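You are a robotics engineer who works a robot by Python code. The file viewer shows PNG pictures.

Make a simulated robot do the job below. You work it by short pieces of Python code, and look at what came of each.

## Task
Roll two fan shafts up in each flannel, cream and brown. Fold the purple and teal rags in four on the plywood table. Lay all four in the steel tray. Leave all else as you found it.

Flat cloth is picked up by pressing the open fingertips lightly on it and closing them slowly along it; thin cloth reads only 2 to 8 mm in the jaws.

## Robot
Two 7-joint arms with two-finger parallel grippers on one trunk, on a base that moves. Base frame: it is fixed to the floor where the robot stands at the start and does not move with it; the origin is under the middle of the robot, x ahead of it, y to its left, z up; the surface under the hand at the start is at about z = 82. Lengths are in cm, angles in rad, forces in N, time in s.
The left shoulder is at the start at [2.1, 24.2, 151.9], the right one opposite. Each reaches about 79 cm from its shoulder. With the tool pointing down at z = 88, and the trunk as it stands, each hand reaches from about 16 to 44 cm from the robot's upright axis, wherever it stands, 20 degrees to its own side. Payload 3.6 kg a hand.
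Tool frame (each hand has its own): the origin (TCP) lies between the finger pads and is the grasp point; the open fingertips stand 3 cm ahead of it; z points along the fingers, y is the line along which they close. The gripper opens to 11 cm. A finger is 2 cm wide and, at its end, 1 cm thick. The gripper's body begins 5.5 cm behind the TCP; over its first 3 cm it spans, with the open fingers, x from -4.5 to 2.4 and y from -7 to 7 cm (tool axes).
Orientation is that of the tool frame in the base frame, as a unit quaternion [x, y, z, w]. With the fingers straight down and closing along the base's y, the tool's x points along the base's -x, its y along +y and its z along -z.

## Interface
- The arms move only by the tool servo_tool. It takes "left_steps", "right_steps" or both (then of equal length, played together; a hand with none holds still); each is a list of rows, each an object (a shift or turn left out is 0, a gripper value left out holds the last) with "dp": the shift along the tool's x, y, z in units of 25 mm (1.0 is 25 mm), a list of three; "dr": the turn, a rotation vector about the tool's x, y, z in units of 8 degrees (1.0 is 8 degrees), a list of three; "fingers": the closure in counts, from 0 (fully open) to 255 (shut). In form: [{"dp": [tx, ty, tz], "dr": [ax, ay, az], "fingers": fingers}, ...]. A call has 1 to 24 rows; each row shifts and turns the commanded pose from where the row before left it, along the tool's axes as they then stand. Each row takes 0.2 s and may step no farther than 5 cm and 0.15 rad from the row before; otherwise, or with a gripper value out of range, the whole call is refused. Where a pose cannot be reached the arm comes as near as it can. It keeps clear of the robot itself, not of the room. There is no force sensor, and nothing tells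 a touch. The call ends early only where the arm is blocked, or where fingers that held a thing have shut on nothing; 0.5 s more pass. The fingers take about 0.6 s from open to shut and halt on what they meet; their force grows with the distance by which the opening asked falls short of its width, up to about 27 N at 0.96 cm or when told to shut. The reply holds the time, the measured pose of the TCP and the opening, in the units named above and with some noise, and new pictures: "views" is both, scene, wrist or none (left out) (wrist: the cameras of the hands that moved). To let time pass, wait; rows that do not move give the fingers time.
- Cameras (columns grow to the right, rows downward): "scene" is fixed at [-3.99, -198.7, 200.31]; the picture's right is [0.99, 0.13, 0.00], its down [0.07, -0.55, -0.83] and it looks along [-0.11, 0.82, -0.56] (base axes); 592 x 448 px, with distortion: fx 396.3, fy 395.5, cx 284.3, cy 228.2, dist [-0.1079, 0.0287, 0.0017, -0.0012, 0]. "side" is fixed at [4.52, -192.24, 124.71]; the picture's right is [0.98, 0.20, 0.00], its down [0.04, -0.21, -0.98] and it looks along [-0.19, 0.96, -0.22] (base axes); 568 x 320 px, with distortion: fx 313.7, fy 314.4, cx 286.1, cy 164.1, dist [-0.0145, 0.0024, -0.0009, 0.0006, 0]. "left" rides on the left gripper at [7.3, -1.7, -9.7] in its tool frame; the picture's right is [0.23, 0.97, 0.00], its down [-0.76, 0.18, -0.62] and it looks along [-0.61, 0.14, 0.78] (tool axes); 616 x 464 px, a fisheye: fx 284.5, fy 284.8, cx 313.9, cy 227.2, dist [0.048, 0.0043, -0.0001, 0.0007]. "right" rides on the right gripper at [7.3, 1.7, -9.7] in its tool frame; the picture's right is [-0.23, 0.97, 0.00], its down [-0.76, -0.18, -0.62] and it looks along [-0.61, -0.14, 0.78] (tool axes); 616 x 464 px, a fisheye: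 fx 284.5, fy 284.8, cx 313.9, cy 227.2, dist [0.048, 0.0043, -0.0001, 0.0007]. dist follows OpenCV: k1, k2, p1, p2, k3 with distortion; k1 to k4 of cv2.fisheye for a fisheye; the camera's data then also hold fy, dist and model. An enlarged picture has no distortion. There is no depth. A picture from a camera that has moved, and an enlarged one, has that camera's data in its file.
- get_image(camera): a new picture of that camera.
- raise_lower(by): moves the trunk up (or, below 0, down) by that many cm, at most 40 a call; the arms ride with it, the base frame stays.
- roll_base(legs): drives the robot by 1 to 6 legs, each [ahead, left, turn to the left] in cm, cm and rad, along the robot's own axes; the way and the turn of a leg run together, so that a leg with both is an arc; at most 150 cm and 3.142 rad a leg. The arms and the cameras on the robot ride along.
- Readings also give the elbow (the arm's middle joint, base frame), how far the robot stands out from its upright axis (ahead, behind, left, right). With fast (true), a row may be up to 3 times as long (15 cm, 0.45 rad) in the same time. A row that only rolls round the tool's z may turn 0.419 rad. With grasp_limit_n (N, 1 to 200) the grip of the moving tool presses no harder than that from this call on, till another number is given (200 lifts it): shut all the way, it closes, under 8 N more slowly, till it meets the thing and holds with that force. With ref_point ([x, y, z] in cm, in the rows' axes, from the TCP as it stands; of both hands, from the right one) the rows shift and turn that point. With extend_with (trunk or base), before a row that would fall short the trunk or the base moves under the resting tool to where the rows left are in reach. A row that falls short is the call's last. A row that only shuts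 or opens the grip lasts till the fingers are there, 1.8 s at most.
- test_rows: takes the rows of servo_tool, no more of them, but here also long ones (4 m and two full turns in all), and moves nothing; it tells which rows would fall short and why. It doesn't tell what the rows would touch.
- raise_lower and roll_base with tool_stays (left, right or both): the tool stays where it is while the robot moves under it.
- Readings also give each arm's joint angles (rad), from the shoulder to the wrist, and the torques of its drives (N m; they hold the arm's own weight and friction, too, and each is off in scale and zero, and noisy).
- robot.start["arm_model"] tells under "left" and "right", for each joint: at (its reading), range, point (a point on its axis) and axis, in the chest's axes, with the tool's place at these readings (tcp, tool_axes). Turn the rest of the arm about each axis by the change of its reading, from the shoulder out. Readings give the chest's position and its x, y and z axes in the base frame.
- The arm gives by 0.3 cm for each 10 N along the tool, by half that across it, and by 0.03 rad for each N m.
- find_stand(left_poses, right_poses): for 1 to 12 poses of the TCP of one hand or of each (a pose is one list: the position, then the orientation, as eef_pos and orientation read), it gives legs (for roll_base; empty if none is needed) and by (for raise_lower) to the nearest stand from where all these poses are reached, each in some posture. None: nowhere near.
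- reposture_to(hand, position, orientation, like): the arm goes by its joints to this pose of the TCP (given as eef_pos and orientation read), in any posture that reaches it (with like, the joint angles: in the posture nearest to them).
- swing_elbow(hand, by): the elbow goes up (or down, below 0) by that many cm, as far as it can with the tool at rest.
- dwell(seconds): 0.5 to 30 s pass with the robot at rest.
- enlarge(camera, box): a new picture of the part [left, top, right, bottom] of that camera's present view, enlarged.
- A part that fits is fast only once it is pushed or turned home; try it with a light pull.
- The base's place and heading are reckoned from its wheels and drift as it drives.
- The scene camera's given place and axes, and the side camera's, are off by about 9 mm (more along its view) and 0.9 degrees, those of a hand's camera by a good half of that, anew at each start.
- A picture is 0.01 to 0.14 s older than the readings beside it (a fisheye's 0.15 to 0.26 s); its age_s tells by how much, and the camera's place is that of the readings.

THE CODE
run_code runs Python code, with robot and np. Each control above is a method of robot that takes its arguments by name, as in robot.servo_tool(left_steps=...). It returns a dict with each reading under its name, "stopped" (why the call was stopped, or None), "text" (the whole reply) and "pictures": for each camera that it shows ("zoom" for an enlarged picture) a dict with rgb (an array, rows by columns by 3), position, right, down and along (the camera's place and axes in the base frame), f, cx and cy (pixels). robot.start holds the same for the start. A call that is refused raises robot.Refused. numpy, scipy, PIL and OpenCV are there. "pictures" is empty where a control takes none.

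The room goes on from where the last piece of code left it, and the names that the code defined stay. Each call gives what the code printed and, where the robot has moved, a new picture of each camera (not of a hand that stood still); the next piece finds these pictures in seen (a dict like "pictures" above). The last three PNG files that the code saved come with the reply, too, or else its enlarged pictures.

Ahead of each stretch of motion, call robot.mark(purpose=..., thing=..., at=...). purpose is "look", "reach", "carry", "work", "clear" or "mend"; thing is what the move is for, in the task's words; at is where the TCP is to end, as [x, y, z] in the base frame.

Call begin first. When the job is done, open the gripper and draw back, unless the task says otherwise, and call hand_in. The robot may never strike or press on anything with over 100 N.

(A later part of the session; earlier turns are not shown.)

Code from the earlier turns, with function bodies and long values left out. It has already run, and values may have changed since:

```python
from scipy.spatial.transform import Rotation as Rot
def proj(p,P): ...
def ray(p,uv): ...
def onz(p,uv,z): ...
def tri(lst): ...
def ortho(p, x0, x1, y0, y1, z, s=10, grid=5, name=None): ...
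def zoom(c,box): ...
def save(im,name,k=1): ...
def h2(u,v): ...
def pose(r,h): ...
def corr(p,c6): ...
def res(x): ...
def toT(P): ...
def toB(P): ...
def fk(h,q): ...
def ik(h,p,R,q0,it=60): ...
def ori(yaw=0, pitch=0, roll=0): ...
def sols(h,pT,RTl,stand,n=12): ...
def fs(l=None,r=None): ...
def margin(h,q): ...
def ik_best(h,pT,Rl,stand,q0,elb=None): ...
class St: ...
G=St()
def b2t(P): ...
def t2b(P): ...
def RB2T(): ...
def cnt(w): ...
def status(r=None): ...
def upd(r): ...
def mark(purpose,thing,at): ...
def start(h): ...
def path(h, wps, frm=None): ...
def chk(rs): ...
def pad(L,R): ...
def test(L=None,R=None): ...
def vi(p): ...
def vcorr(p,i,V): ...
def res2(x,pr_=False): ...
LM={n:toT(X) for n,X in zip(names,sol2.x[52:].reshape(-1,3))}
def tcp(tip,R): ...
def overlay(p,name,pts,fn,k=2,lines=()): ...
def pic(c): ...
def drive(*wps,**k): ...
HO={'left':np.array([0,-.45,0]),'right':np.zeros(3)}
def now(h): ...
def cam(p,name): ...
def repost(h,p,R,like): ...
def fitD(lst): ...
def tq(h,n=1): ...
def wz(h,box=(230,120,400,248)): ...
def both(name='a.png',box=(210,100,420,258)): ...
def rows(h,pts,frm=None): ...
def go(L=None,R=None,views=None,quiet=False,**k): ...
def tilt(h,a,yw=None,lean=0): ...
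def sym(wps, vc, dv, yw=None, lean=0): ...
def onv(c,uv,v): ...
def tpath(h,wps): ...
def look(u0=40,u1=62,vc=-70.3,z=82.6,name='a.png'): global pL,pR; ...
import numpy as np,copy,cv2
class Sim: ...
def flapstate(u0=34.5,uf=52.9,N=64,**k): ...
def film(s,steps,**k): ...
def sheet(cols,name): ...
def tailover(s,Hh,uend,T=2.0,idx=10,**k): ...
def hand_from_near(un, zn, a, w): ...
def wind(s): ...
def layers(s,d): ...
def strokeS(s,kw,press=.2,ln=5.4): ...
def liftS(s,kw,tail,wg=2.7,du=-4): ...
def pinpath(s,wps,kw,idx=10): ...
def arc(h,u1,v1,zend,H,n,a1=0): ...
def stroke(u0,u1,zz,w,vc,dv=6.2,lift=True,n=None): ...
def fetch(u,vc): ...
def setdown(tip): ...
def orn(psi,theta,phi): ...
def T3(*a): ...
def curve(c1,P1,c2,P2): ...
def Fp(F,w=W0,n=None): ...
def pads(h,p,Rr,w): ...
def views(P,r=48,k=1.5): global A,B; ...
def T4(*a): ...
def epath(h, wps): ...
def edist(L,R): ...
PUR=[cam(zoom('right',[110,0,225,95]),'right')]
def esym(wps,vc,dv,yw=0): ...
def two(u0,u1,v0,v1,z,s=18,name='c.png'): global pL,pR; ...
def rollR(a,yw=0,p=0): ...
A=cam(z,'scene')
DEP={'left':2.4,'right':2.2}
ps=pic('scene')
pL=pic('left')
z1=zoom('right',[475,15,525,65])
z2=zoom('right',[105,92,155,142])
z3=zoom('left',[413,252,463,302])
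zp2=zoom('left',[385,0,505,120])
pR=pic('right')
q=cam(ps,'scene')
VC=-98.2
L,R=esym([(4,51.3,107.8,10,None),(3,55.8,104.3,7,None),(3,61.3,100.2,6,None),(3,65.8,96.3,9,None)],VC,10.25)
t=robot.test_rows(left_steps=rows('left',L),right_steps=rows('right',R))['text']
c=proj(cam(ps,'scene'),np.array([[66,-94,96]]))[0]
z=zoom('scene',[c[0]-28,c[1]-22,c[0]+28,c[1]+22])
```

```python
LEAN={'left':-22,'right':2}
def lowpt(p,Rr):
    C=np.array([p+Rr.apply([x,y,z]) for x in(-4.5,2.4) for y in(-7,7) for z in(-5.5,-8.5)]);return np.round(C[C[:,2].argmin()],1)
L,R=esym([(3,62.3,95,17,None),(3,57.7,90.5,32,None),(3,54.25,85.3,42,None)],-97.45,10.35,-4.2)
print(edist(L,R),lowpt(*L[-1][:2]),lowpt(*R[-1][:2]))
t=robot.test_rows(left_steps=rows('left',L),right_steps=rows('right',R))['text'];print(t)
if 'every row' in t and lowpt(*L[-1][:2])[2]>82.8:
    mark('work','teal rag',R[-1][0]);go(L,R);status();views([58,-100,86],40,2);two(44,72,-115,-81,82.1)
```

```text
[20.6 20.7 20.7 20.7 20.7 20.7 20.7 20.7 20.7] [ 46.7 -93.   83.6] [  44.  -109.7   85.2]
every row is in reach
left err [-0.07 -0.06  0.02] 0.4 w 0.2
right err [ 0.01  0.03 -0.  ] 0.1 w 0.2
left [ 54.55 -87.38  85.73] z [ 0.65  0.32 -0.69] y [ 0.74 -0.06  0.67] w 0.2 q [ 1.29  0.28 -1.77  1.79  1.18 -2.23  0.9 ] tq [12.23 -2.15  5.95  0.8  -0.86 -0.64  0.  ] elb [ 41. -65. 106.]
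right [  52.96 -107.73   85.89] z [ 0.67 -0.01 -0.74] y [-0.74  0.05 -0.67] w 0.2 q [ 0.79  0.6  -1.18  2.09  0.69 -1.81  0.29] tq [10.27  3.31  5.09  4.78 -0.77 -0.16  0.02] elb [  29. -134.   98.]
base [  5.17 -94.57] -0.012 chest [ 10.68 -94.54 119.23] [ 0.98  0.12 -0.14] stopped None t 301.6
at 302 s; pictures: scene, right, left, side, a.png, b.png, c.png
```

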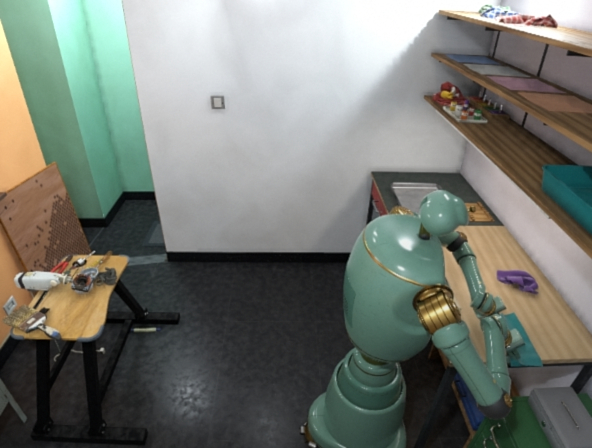

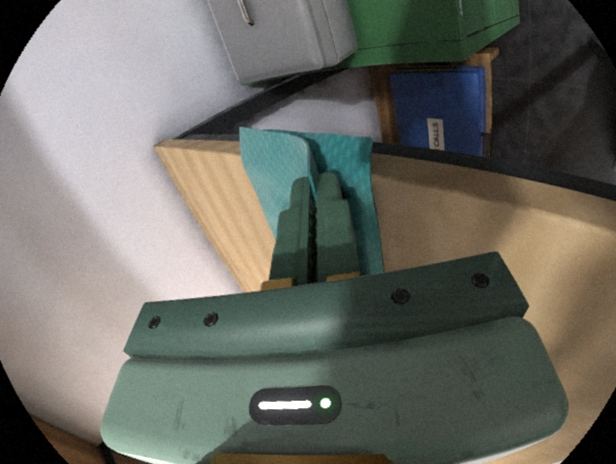

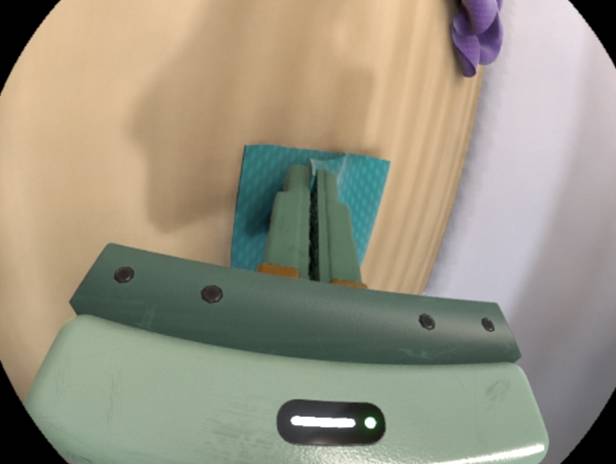

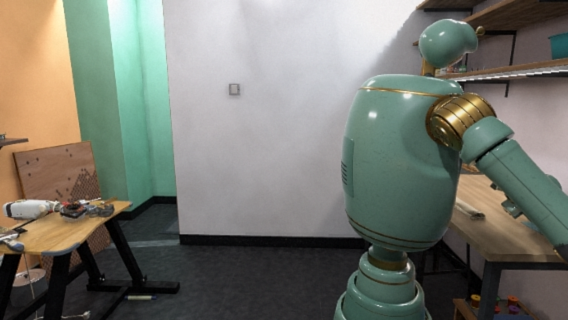

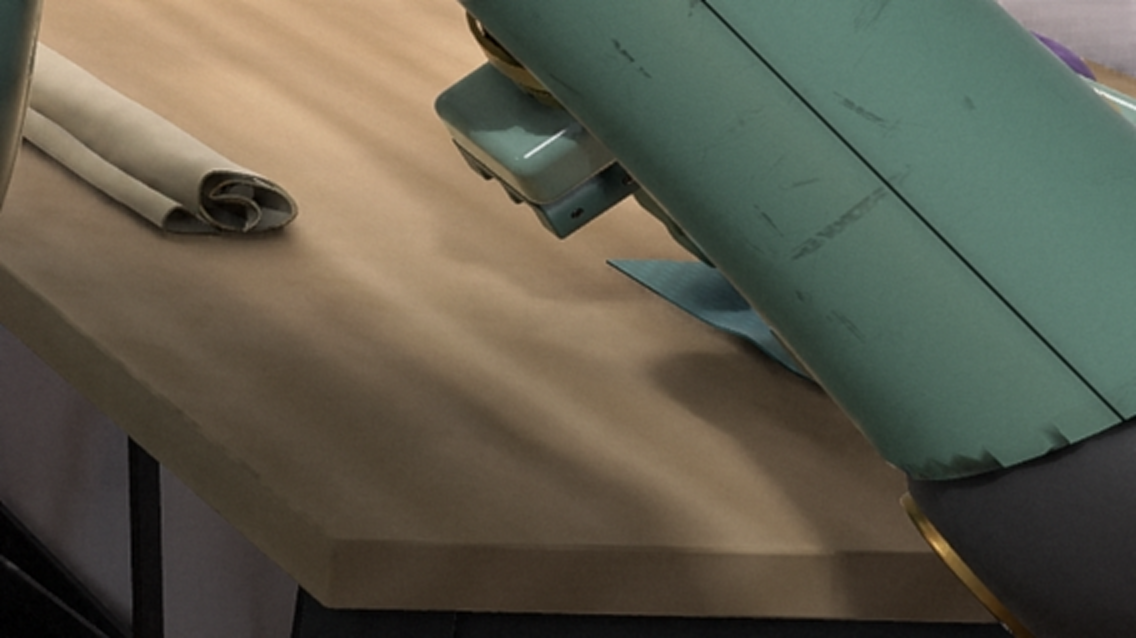

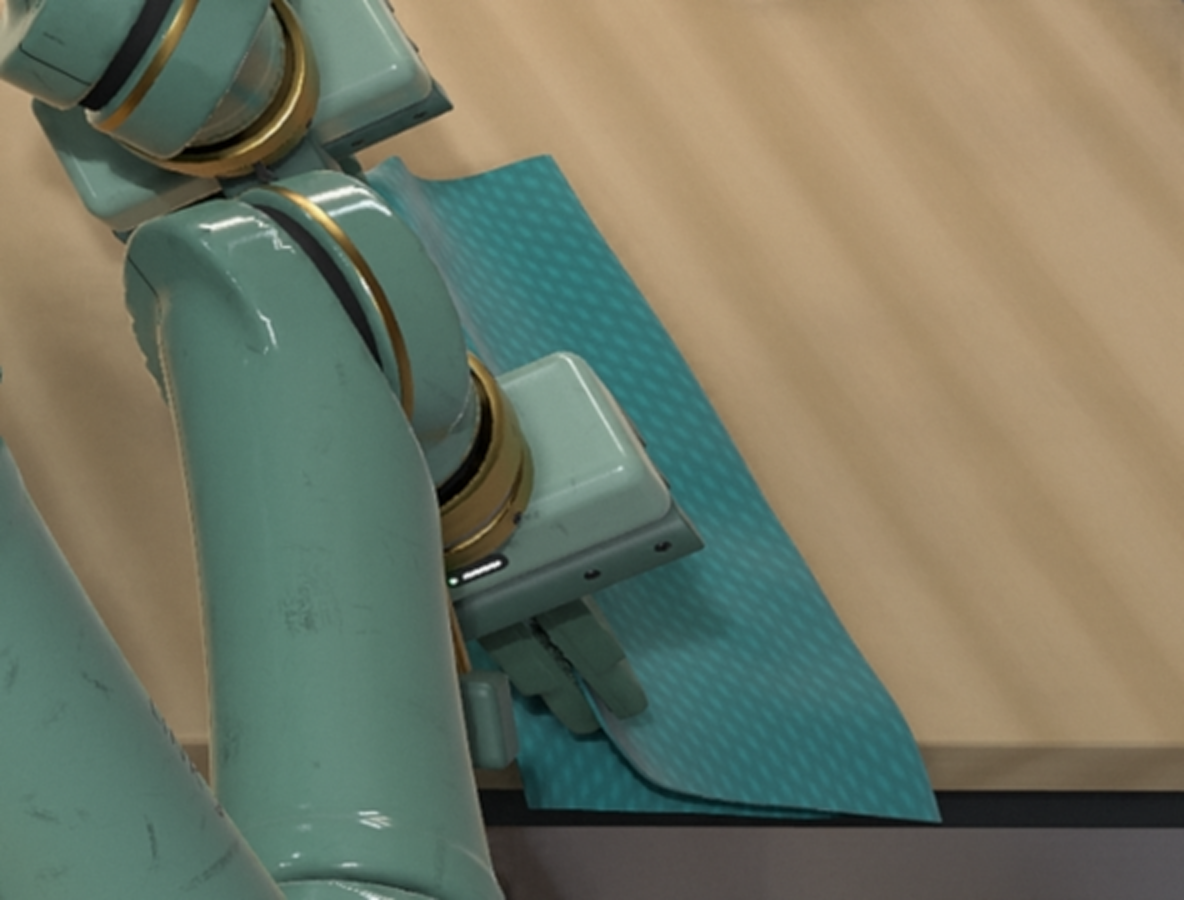

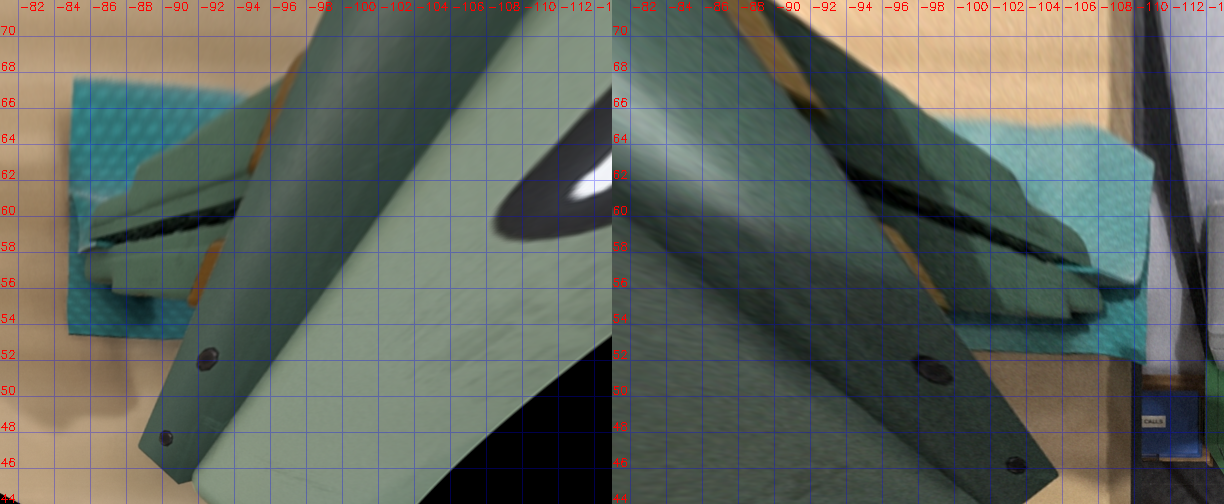

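```python
def RV(th,phi,ps_=86):
    return orn(ps_,th,phi)
for phi in(-90,90):
  for th0,th1 in[(78,-25),(78,-40)]:
    W=[(4,(51,-109,88),tilt('right',38,-4),3),(5,(54,-114,88),orn(50,55,phi*.5+45 if phi>0 else 0),4),(5,(58.5,-113,82.3),RV(th0,phi),4.5),(2,(58.6,-108.5,81.6),RV(th0,phi),None),(3,(59,-104,90),RV(45,phi),None),(3,(59.5,-94,92),RV(5,phi),None),(2,(60,-86.5,83.8),RV(th1,phi),None)]
    print(phi,th0,th1,end=' ');test(None,tpath('right',W))
```

```text
-90 78 -25 right 24 (np.float64(7.43), np.float64(0.291)) right hand would fall short: row 24 (row 24: joint 2 at its end (1 is at the shoulder); short by 5.3 cm and 0.192 rad; no clear posture reaches the last pose from here; it does with the base 10.0 cm ahead and 0.0 to the left and the trunk moved by -15.0; with extend_with the robot looks for a place from which the rows are in reach)
-90 78 -40 right 24 (np.float64(7.86), np.float64(0.393)) right hand would fall short: row 24 (row 24: joint 2 at its end (1 is at the shoulder); short by 7.8 cm and 0.384 rad; no clear posture reaches the last pose from here; it does with the base 7.1 cm ahead and 7.1 to the left and the trunk moved by -15.0; with extend_with the robot looks for a place from which the rows are in reach)
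90 78 -25 right 24 (np.float64(7.43), np.float64(0.262)) right hand would fall short: row 24 (row 24: joint 2 at its end (1 is at the shoulder); short by 5.3 cm and 0.192 rad; the last pose is in reach with the trunk moved by -30.0 cm; with extend_with the robot looks for a place from which the rows are in reach)
90 78 -40 right 24 (np.float64(7.86), np.float64(0.393)) right hand would fall short: row 24 (row 24: joint 2 at its end (1 is at the shoulder); short by 7.8 cm and 0.384 rad; no clear posture reaches the last pose from here; it does with the base 7.1 cm ahead and 7.1 to the left and the trunk moved by -15.0; with extend_with the robot looks for a place from which the rows are in reach)
at 302 s; pictures: scene, side
```

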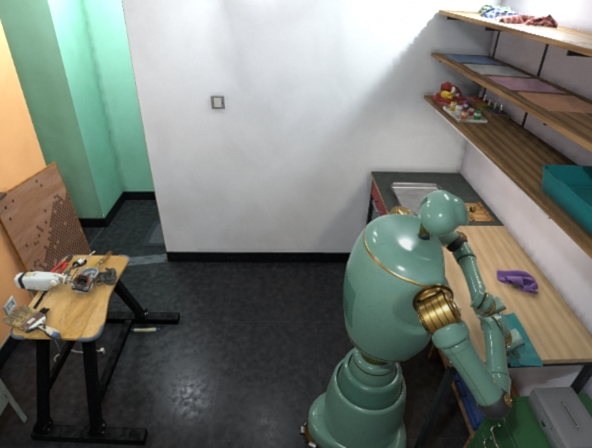

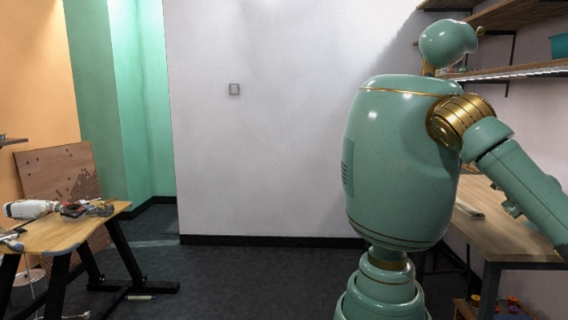

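```python
for phi in(-90,90):
  for th1,pt in[(0,0),(-8,0),(-10,8),(-18,12)]:
    Re=Rot.from_euler('y',-pt,degrees=True)*RV(th1,phi)
    W=[(3,(51,-109,88),tilt('right',38,-4),3),(4,(54,-114,88),orn(50,55,phi*.5+45 if phi>0 else 0),4),(4,(58.5,-113,82.3),RV(78,phi),4.5),(2,(58.6,-108.5,81.6),RV(78,phi),None),(3,(59,-104,90),RV(45,phi),None),(3,(59.5,-94,92),RV(10,phi),None),(5,(60,-86.5,83.4),Re,None)]
    print(phi,th1,pt,end=' ');test(None,tpath('right',W))
```

```text
-90 0 0 right 24 (np.float64(4.59), np.float64(0.364)) every row is in reach
-90 -8 0 right 24 (np.float64(4.59), np.float64(0.364)) right hand would fall short: row 24 (row 24: joint 2 at its end (1 is at the shoulder); short by 1.5 cm and 0.035 rad; the last pose is in reach with the trunk moved by -15.0 cm; with extend_with the robot looks for a place from which the rows are in reach)
-90 -10 8 right 24 (np.float64(4.59), np.float64(0.364)) every row is in reach
-90 -18 12 right 24 (np.float64(4.59), np.float64(0.364)) right hand would fall short: row 24 (row 24: joint 2 at its end (1 is at the shoulder); short by 1.8 cm and 0.052 rad; the last pose is in reach with the trunk moved by -10.0 cm; with extend_with the robot looks for a place from which the rows are in reach)
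90 0 0 right 24 (np.float64(4.59), np.float64(0.246)) every row is in reach
90 -8 0 right 24 (np.float64(4.59), np.float64(0.246)) right hand would fall short: row 24 (row 24: joint 2 at its end (1 is at the shoulder); short by 1.5 cm and 0.035 rad; the last pose is in reach with the trunk moved by -15.0 cm; with extend_with the robot looks for a place from which the rows are in reach)
90 -10 8 right 24 (np.float64(4.59), np.float64(0.246)) every row is in reach
90 -18 12 right 24 (np.float64(4.59), np.float64(0.246)) right hand would fall short: row 24 (row 24: joint 2 at its end (1 is at the shoulder); short by 1.8 cm and 0.052 rad; the last pose is in reach with the trunk moved by -15.0 cm; with extend_with the robot looks for a place from which the rows are in reach)
at 302 s; pictures: scene, side
```

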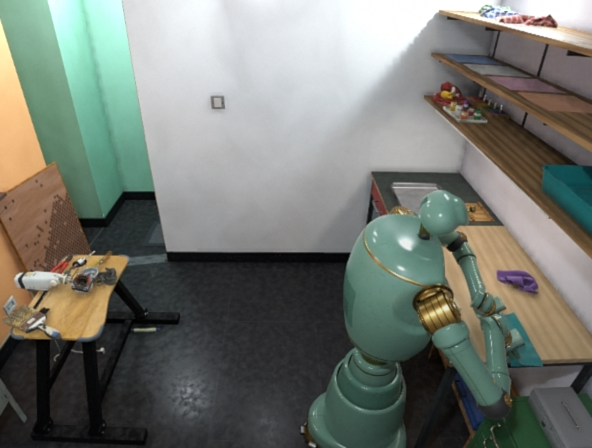

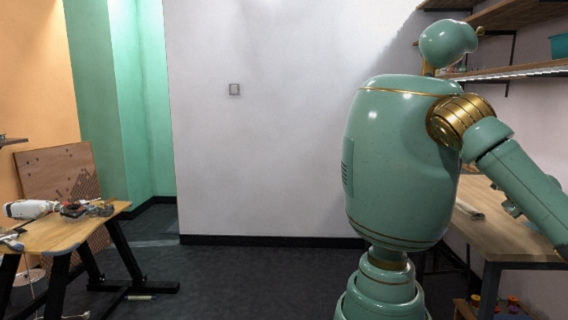

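```python
YW2=-4.2;PT=22
def R2_(th): return ori(YW2,PT,th)
for th1,vend in[(-25,-86.5),(-35,-86.5),(-35,-83),(-25,-83)]:
    W=[(3,(51,-109,88),tilt('right',38,-4),3),(4,(54,-114,88),orn(40,50,0),4),(4,(58,-113,82.3),R2_(78),4.5),(2,(58.6,-108.5,81.6),R2_(78),None),(3,(59,-104,90),R2_(45),None),(3,(59.5,-94,92),R2_(5),None),(5,(60,vend,83.4),R2_(th1),None)]
    print(th1,vend,end=' ');test(None,tpath('right',W))
```

```text
-25 -86.5 right 24 (np.float64(4.58), np.float64(0.357)) right hand would fall short: row 19, 20, 21, 22, 23, 24 (row 19: the arm would meet the other arm; short by 3.5 cm and 0.227 rad; the last pose is in reach with the trunk moved by -15.0 cm; with extend_with the robot looks for a place from which the rows are in reach)
-35 -86.5 right 24 (np.float64(4.58), np.float64(0.357)) right hand would fall short: row 19, 20, 21, 22, 23, 24 (row 19: the arm would meet the other arm; short by 3.5 cm and 0.227 rad; no clear posture reaches the last pose from here; it does with the base 7.1 cm ahead and 7.1 to the left and the trunk moved by -15.0; with extend_with the robot looks for a place from which the rows are in reach)
-35 -83 right 24 (np.float64(4.55), np.float64(0.357)) right hand would fall short: row 19, 20, 21, 22, 23, 24 (row 19: the arm would meet the other arm; short by 3.6 cm and 0.209 rad; no clear posture reaches the last pose from here; it does with the base 7.1 cm ahead and 7.1 to the left and the trunk moved by -15.0; with extend_with the robot looks for a place from which the rows are in reach)
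-25 -83 right 24 (np.float64(4.55), np.float64(0.357)) right hand would fall short: row 19, 20, 21, 22, 23, 24 (row 19: the arm would meet the other arm; short by 3.6 cm and 0.209 rad; no clear posture reaches the last pose from here; it does with the base 7.1 cm ahead and 7.1 to the left and the trunk moved by -15.0; with extend_with the robot looks for a place from which the rows are in reach)
at 302 s; pictures: scene, side
```

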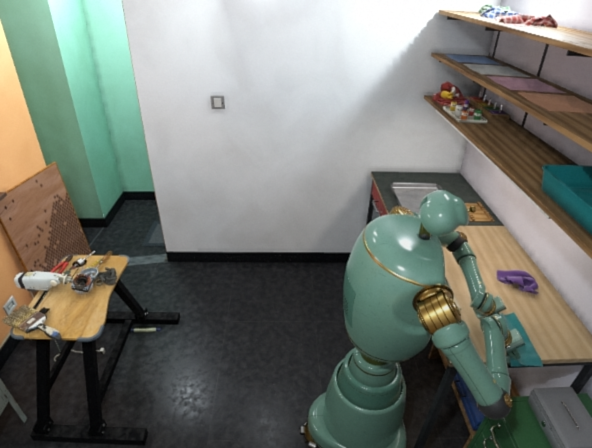

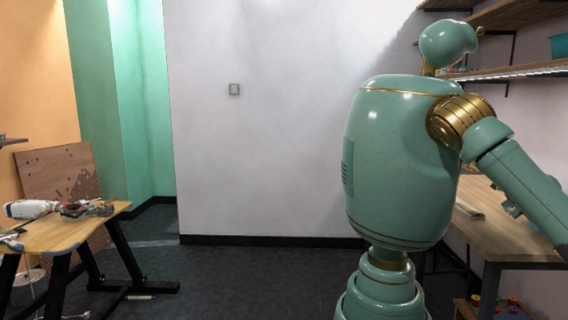

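```python
L,R=esym([(1,54.0,85.45,42,1.5),(3,51.5,87.7,39,2.2)],-97.45,10.35,-4.2)
L0=epath('left',[(2,(54.2,-87.1,85.2),tilt('left',42,-4.2,-22),None),(1,(54.0,-87.1,85.4),None,1.5),(3,(51.5,-87.5,87.8),tilt('left',39,-4.2,-20),2.2),(14,(58,-76,99),tilt('left',22,0,0),4)])
R0=epath('right',[(2,(53.4,-107.8,85.25),None,None),(1,(53.2,-107.8,85.45),None,1.5),(3,(50.7,-108,87.8),tilt('right',39,-4.2,2),2.2),(7,(53,-115,88),orn(42,52,-5),4),(7,(57,-115,82.6),R2_(78),4.5)])
print(chk(rows('left',L0)),chk(rows('right',R0)));test(L0,R0)
```

```text
(np.float64(2.19), np.float64(0.031)) (np.float64(1.58), np.float64(0.193))
left 20 (np.float64(2.19), np.float64(0.031)) right 20 (np.float64(1.58), np.float64(0.193)) every row is in reach
at 302 s; pictures: scene, side
```

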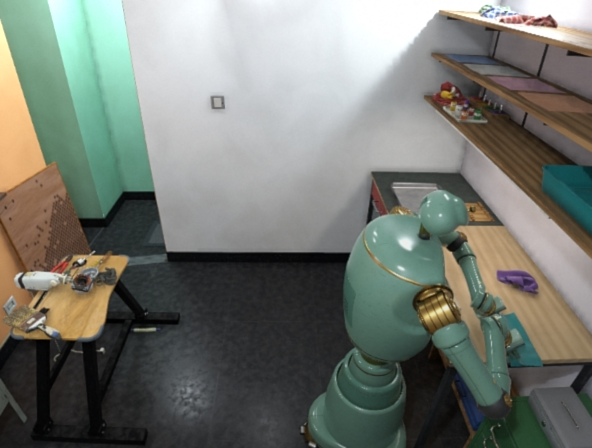

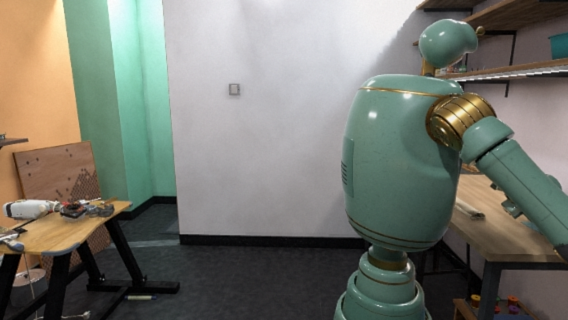

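```python
def R2_(th,pt=None): return ori(YW2+180,-(PT if pt is None else pt),-th)
print(R2_(78).apply([0,0,1]),R2_(78).apply([1,0,0]))
L0=epath('left',[(2,(54.2,-87.1,85.2),tilt('left',42,-4.2,-22),None),(1,(54.0,-87.1,85.4),None,1.5),(3,(51.5,-87.5,87.8),tilt('left',39,-4.2,-20),2.2),(11,(58,-76,99),tilt('left',22,0,0),4)])
R0=epath('right',[(2,(53.4,-107.8,85.25),None,None),(1,(53.2,-107.8,85.45),None,1.5),(3,(50.7,-108,87.8),tilt('right',39,-4.2,2),2.2),(5,(52.5,-114.5,87.5),orn(28,56,92),4),(6,(56.3,-115.5,82.6),R2_(78),4.5)])
t=robot.test_rows(left_steps=rows('left',L0),right_steps=rows('right',R0))['text'];print(t,chk(rows('left',L0)),chk(rows('right',R0)),[lowpt(*x[:2]) for x in R0[6::2]])
if 'every row' in t and chk(rows('right',R0))[1]<=.15:
    mark('reach','teal rag',R0[-1][0]);go(L0,R0);status();views([58,-101,84],40,2);two(46,72,-115,-81,82.1)
```

```text
[ 0.44  0.88 -0.19] [ 0.9  -0.43  0.08]
every row is in reach (np.float64(2.75), np.float64(0.039)) (np.float64(1.93), np.float64(0.127)) [array([  41.6, -111.7,   87.6]), array([  43.3, -117. ,   86.4]), array([  42.4, -115.1,   85.1]), array([  44. , -117.4,   83.1]), array([  46.4, -119.3,   80.1]), array([  49.4, -120.5,   76.6])]
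left err [-0.03 -0.06 -0.01] 0.1 w 3.98
right err [-0.07  0.    0.02] 0.1 w 4.34
left [ 57.74 -76.06  99.55] z [ 0.37 -0.   -0.93] y [0.93 0.   0.37] w 3.98 q [ 1.41  0.78 -1.25  1.97  1.69 -1.93  0.18] tq [12.14  0.5   6.54  0.43 -0.62 -0.1   0.03] elb [ 36. -51. 113.]
right [  55.87 -116.2    82.77] z [ 0.44  0.88 -0.19] y [-0.01 -0.21 -0.98] w 4.34 q [ 0.76  0.93 -1.22  1.4  -0.3   0.76 -0.9 ] tq [11.07  7.94  5.56  3.35  0.51  0.59  0.04] elb [  25. -142.  102.]
base [  5.17 -94.57] -0.012 chest [ 10.67 -94.55 119.22] [ 0.98  0.12 -0.14] stopped None t 305.4
at 305 s; pictures: scene, right, left, side, a.png, b.png, c.png
```

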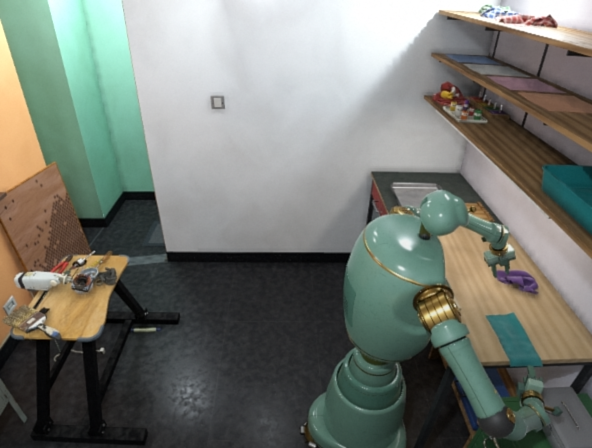

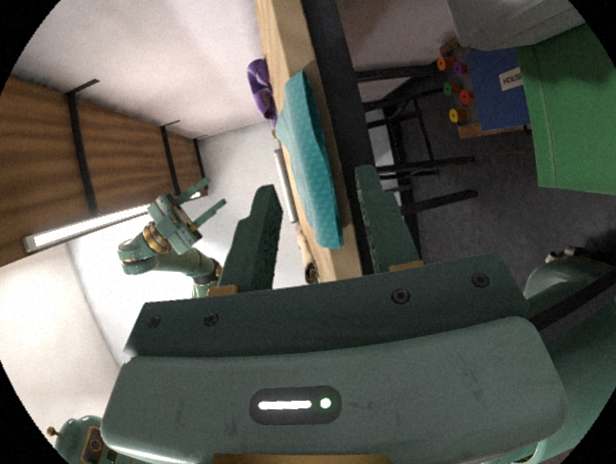

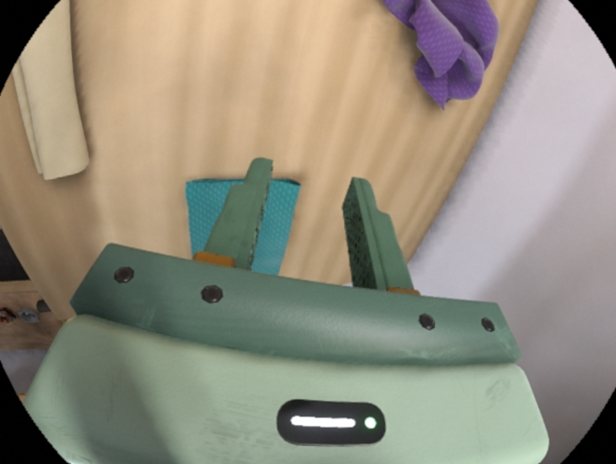

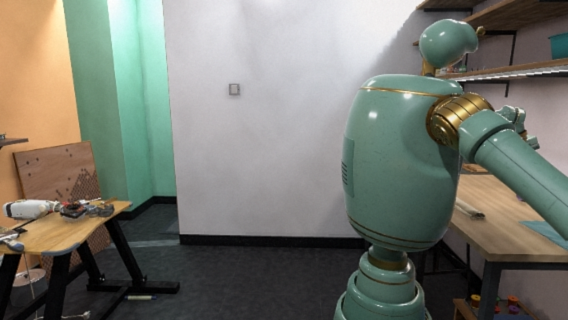

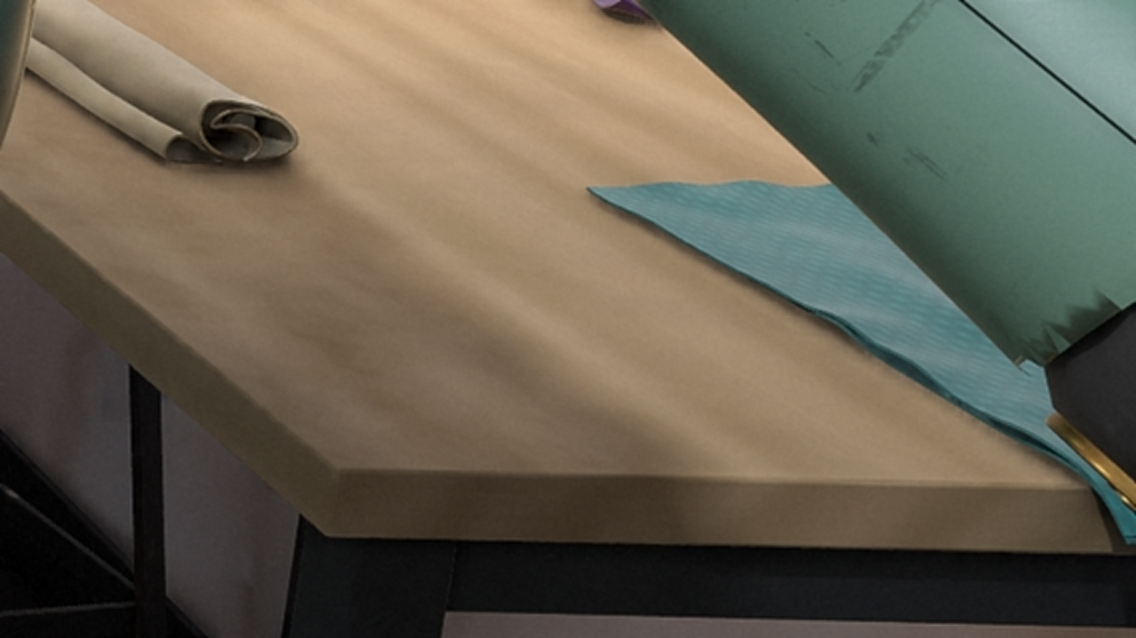

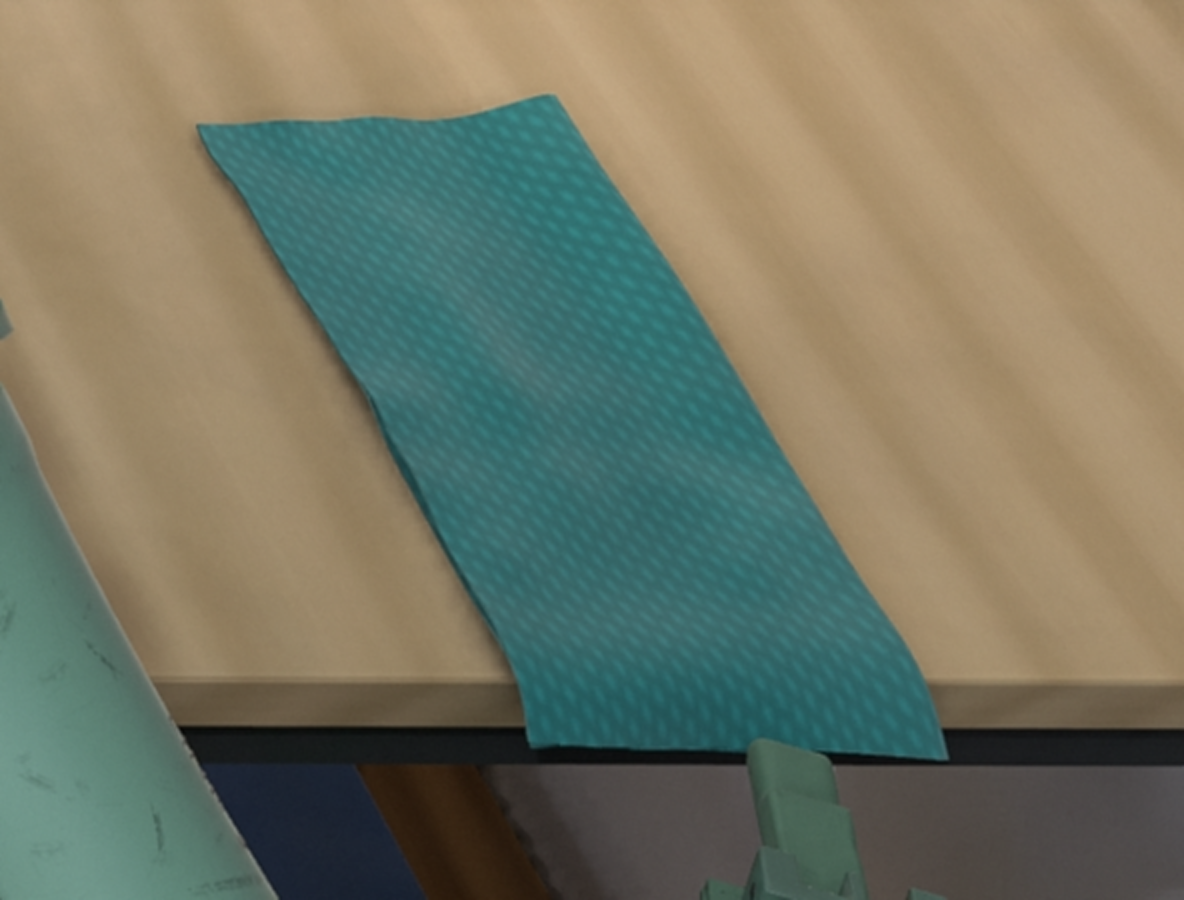

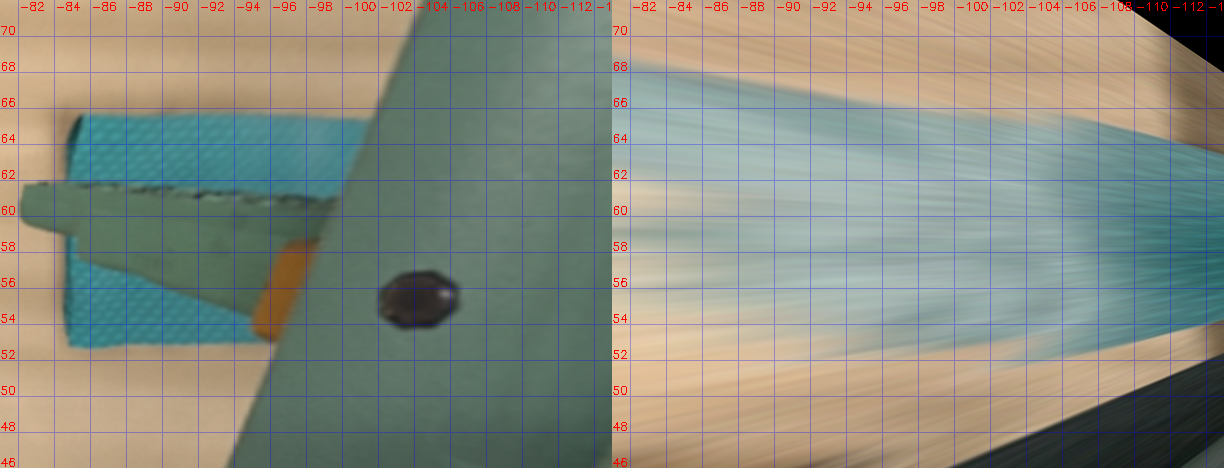

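```python
zr=zoom('right',[235,55,425,265]);Zr=cam(zr,'right');save(zr,'a.png',2)
save(ortho(A,46,72,-115,-81,82.2,s=25,grid=2),'b.png')
```

```text
at 305 s; pictures: a.png, b.png
```

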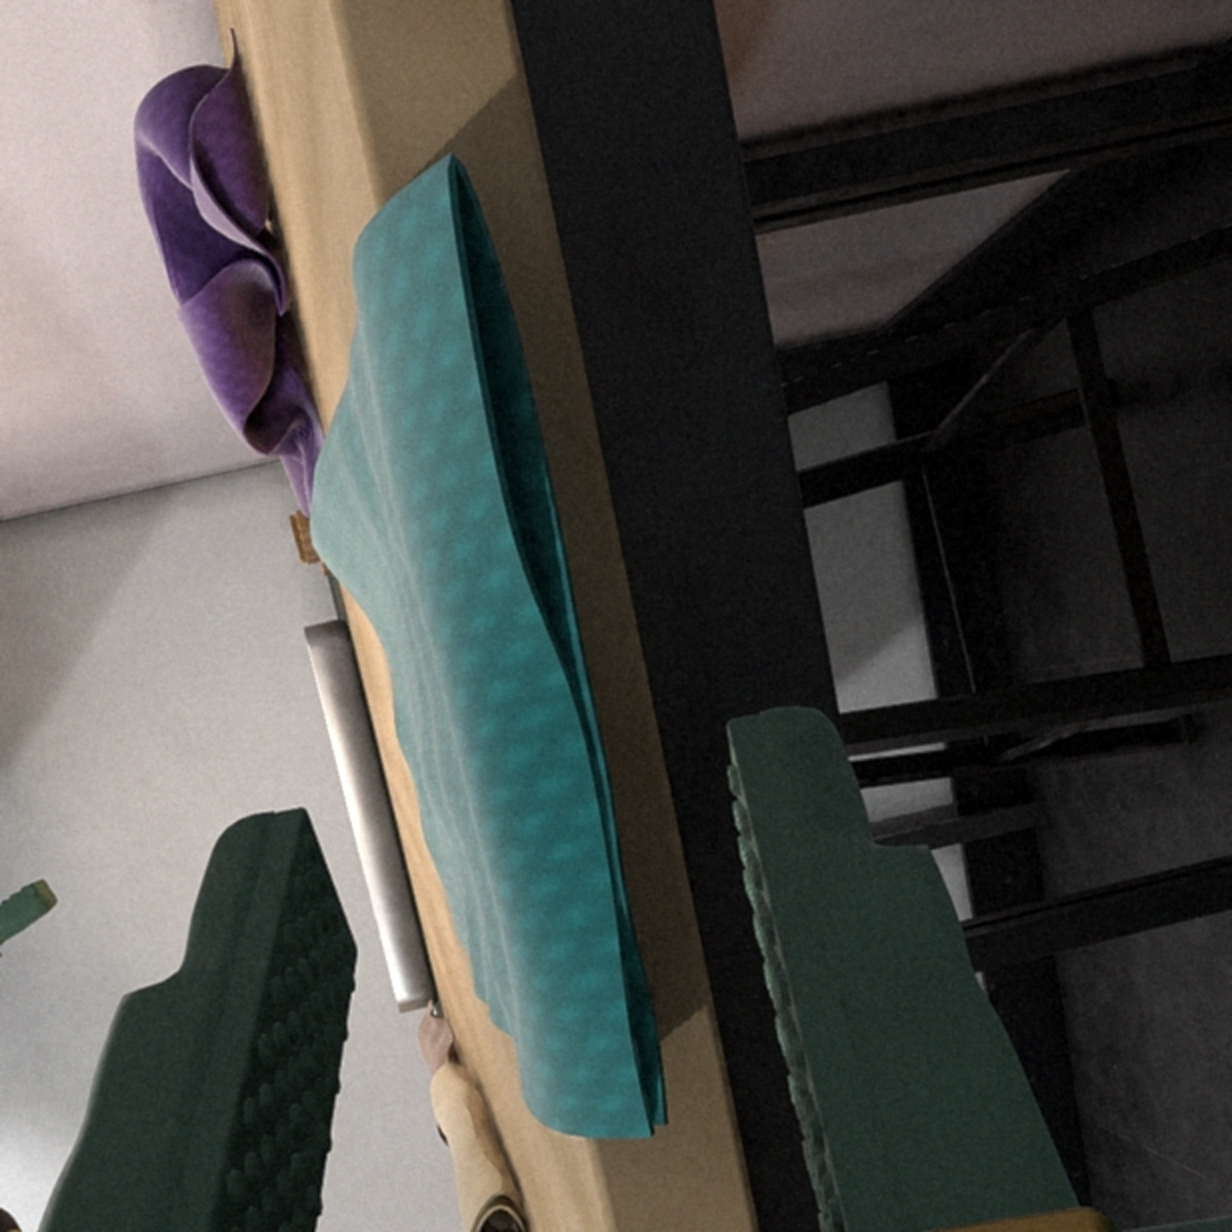

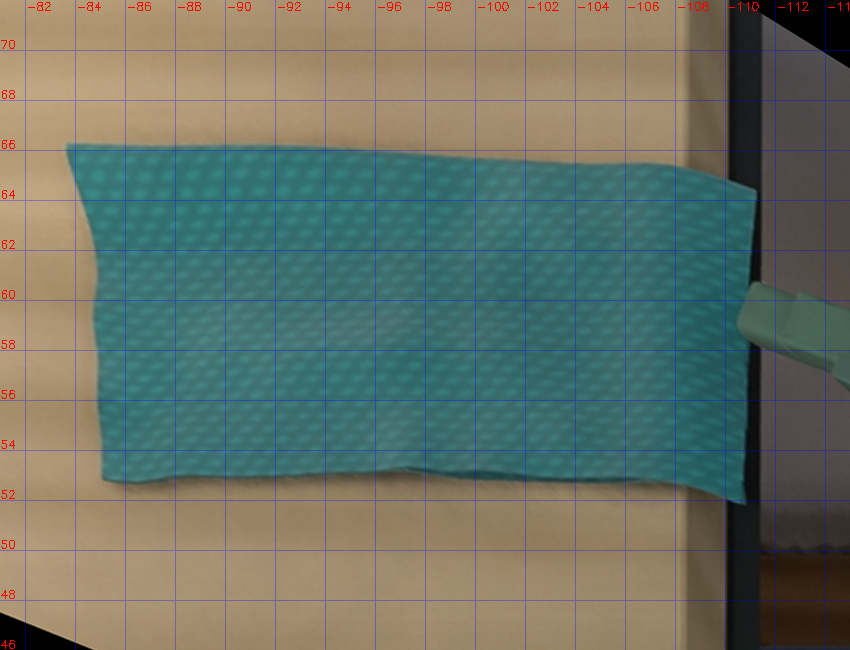

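```python
import time
print(DEP,LEAN,HO,YW2,PT)
status()
views((59,-106,82),r=40)
two(46,72,-118,-82,81.8,s=14)
```

```text
{'left': 2.4, 'right': 2.2} {'left': -22, 'right': 2} {'left': array([ 0.  , -0.45, -0.1 ]), 'right': array([ 0.  ,  0.  , -0.37])} -4.2 22
left [ 57.74 -76.06  99.55] z [ 0.37 -0.   -0.93] y [0.93 0.   0.37] w 3.98 q [ 1.41  0.78 -1.25  1.97  1.69 -1.93  0.18] tq [12.14  0.5   6.54  0.43 -0.62 -0.1   0.03] elb [ 36. -51. 113.]
right [  55.87 -116.2    82.77] z [ 0.44  0.88 -0.19] y [-0.01 -0.21 -0.98] w 4.34 q [ 0.76  0.93 -1.22  1.4  -0.3   0.76 -0.9 ] tq [11.07  7.94  5.56  3.35  0.51  0.59  0.04] elb [  25. -142.  102.]
base [  5.17 -94.57] -0.012 chest [ 10.67 -94.55 119.22] [ 0.98  0.12 -0.14] stopped None t 305.4
at 305 s; pictures: a.png, b.png, c.png
```

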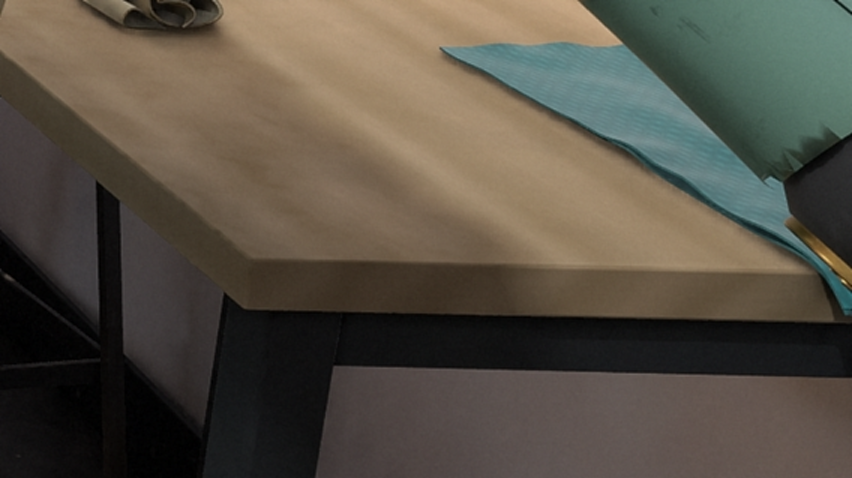

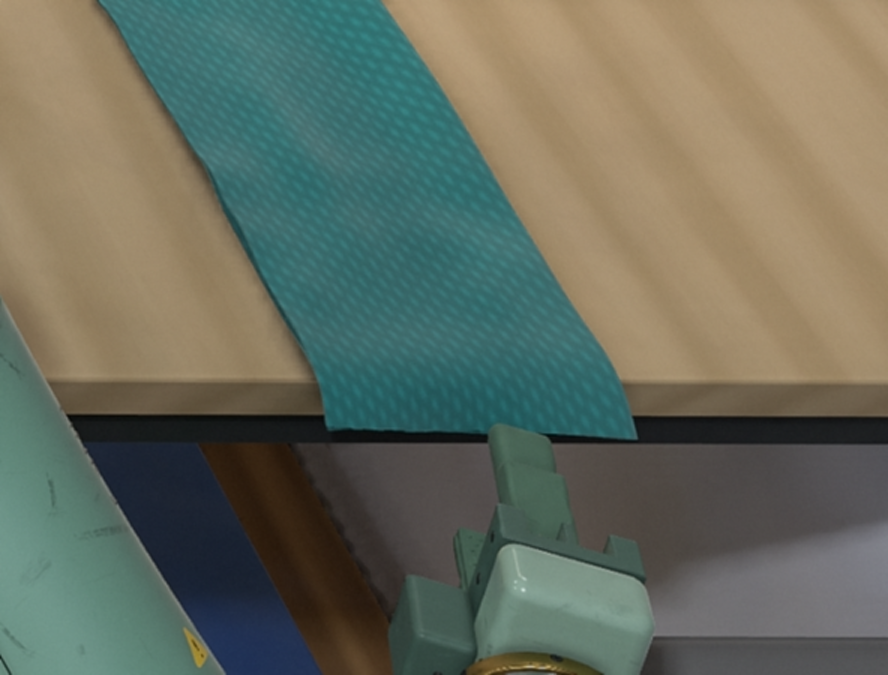

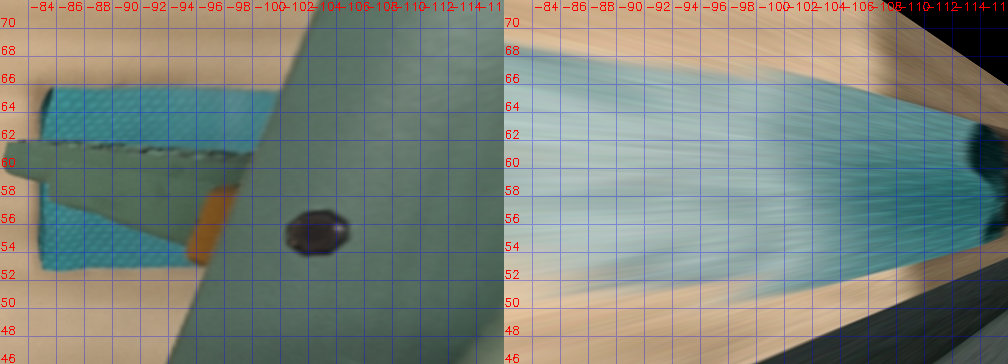

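```python
save(pR,'a.png',2);save(pic('scene'),'b.png',2);save(pL,'c.png',2)
```

```text
at 305 s; pictures: a.png, b.png, c.png
```

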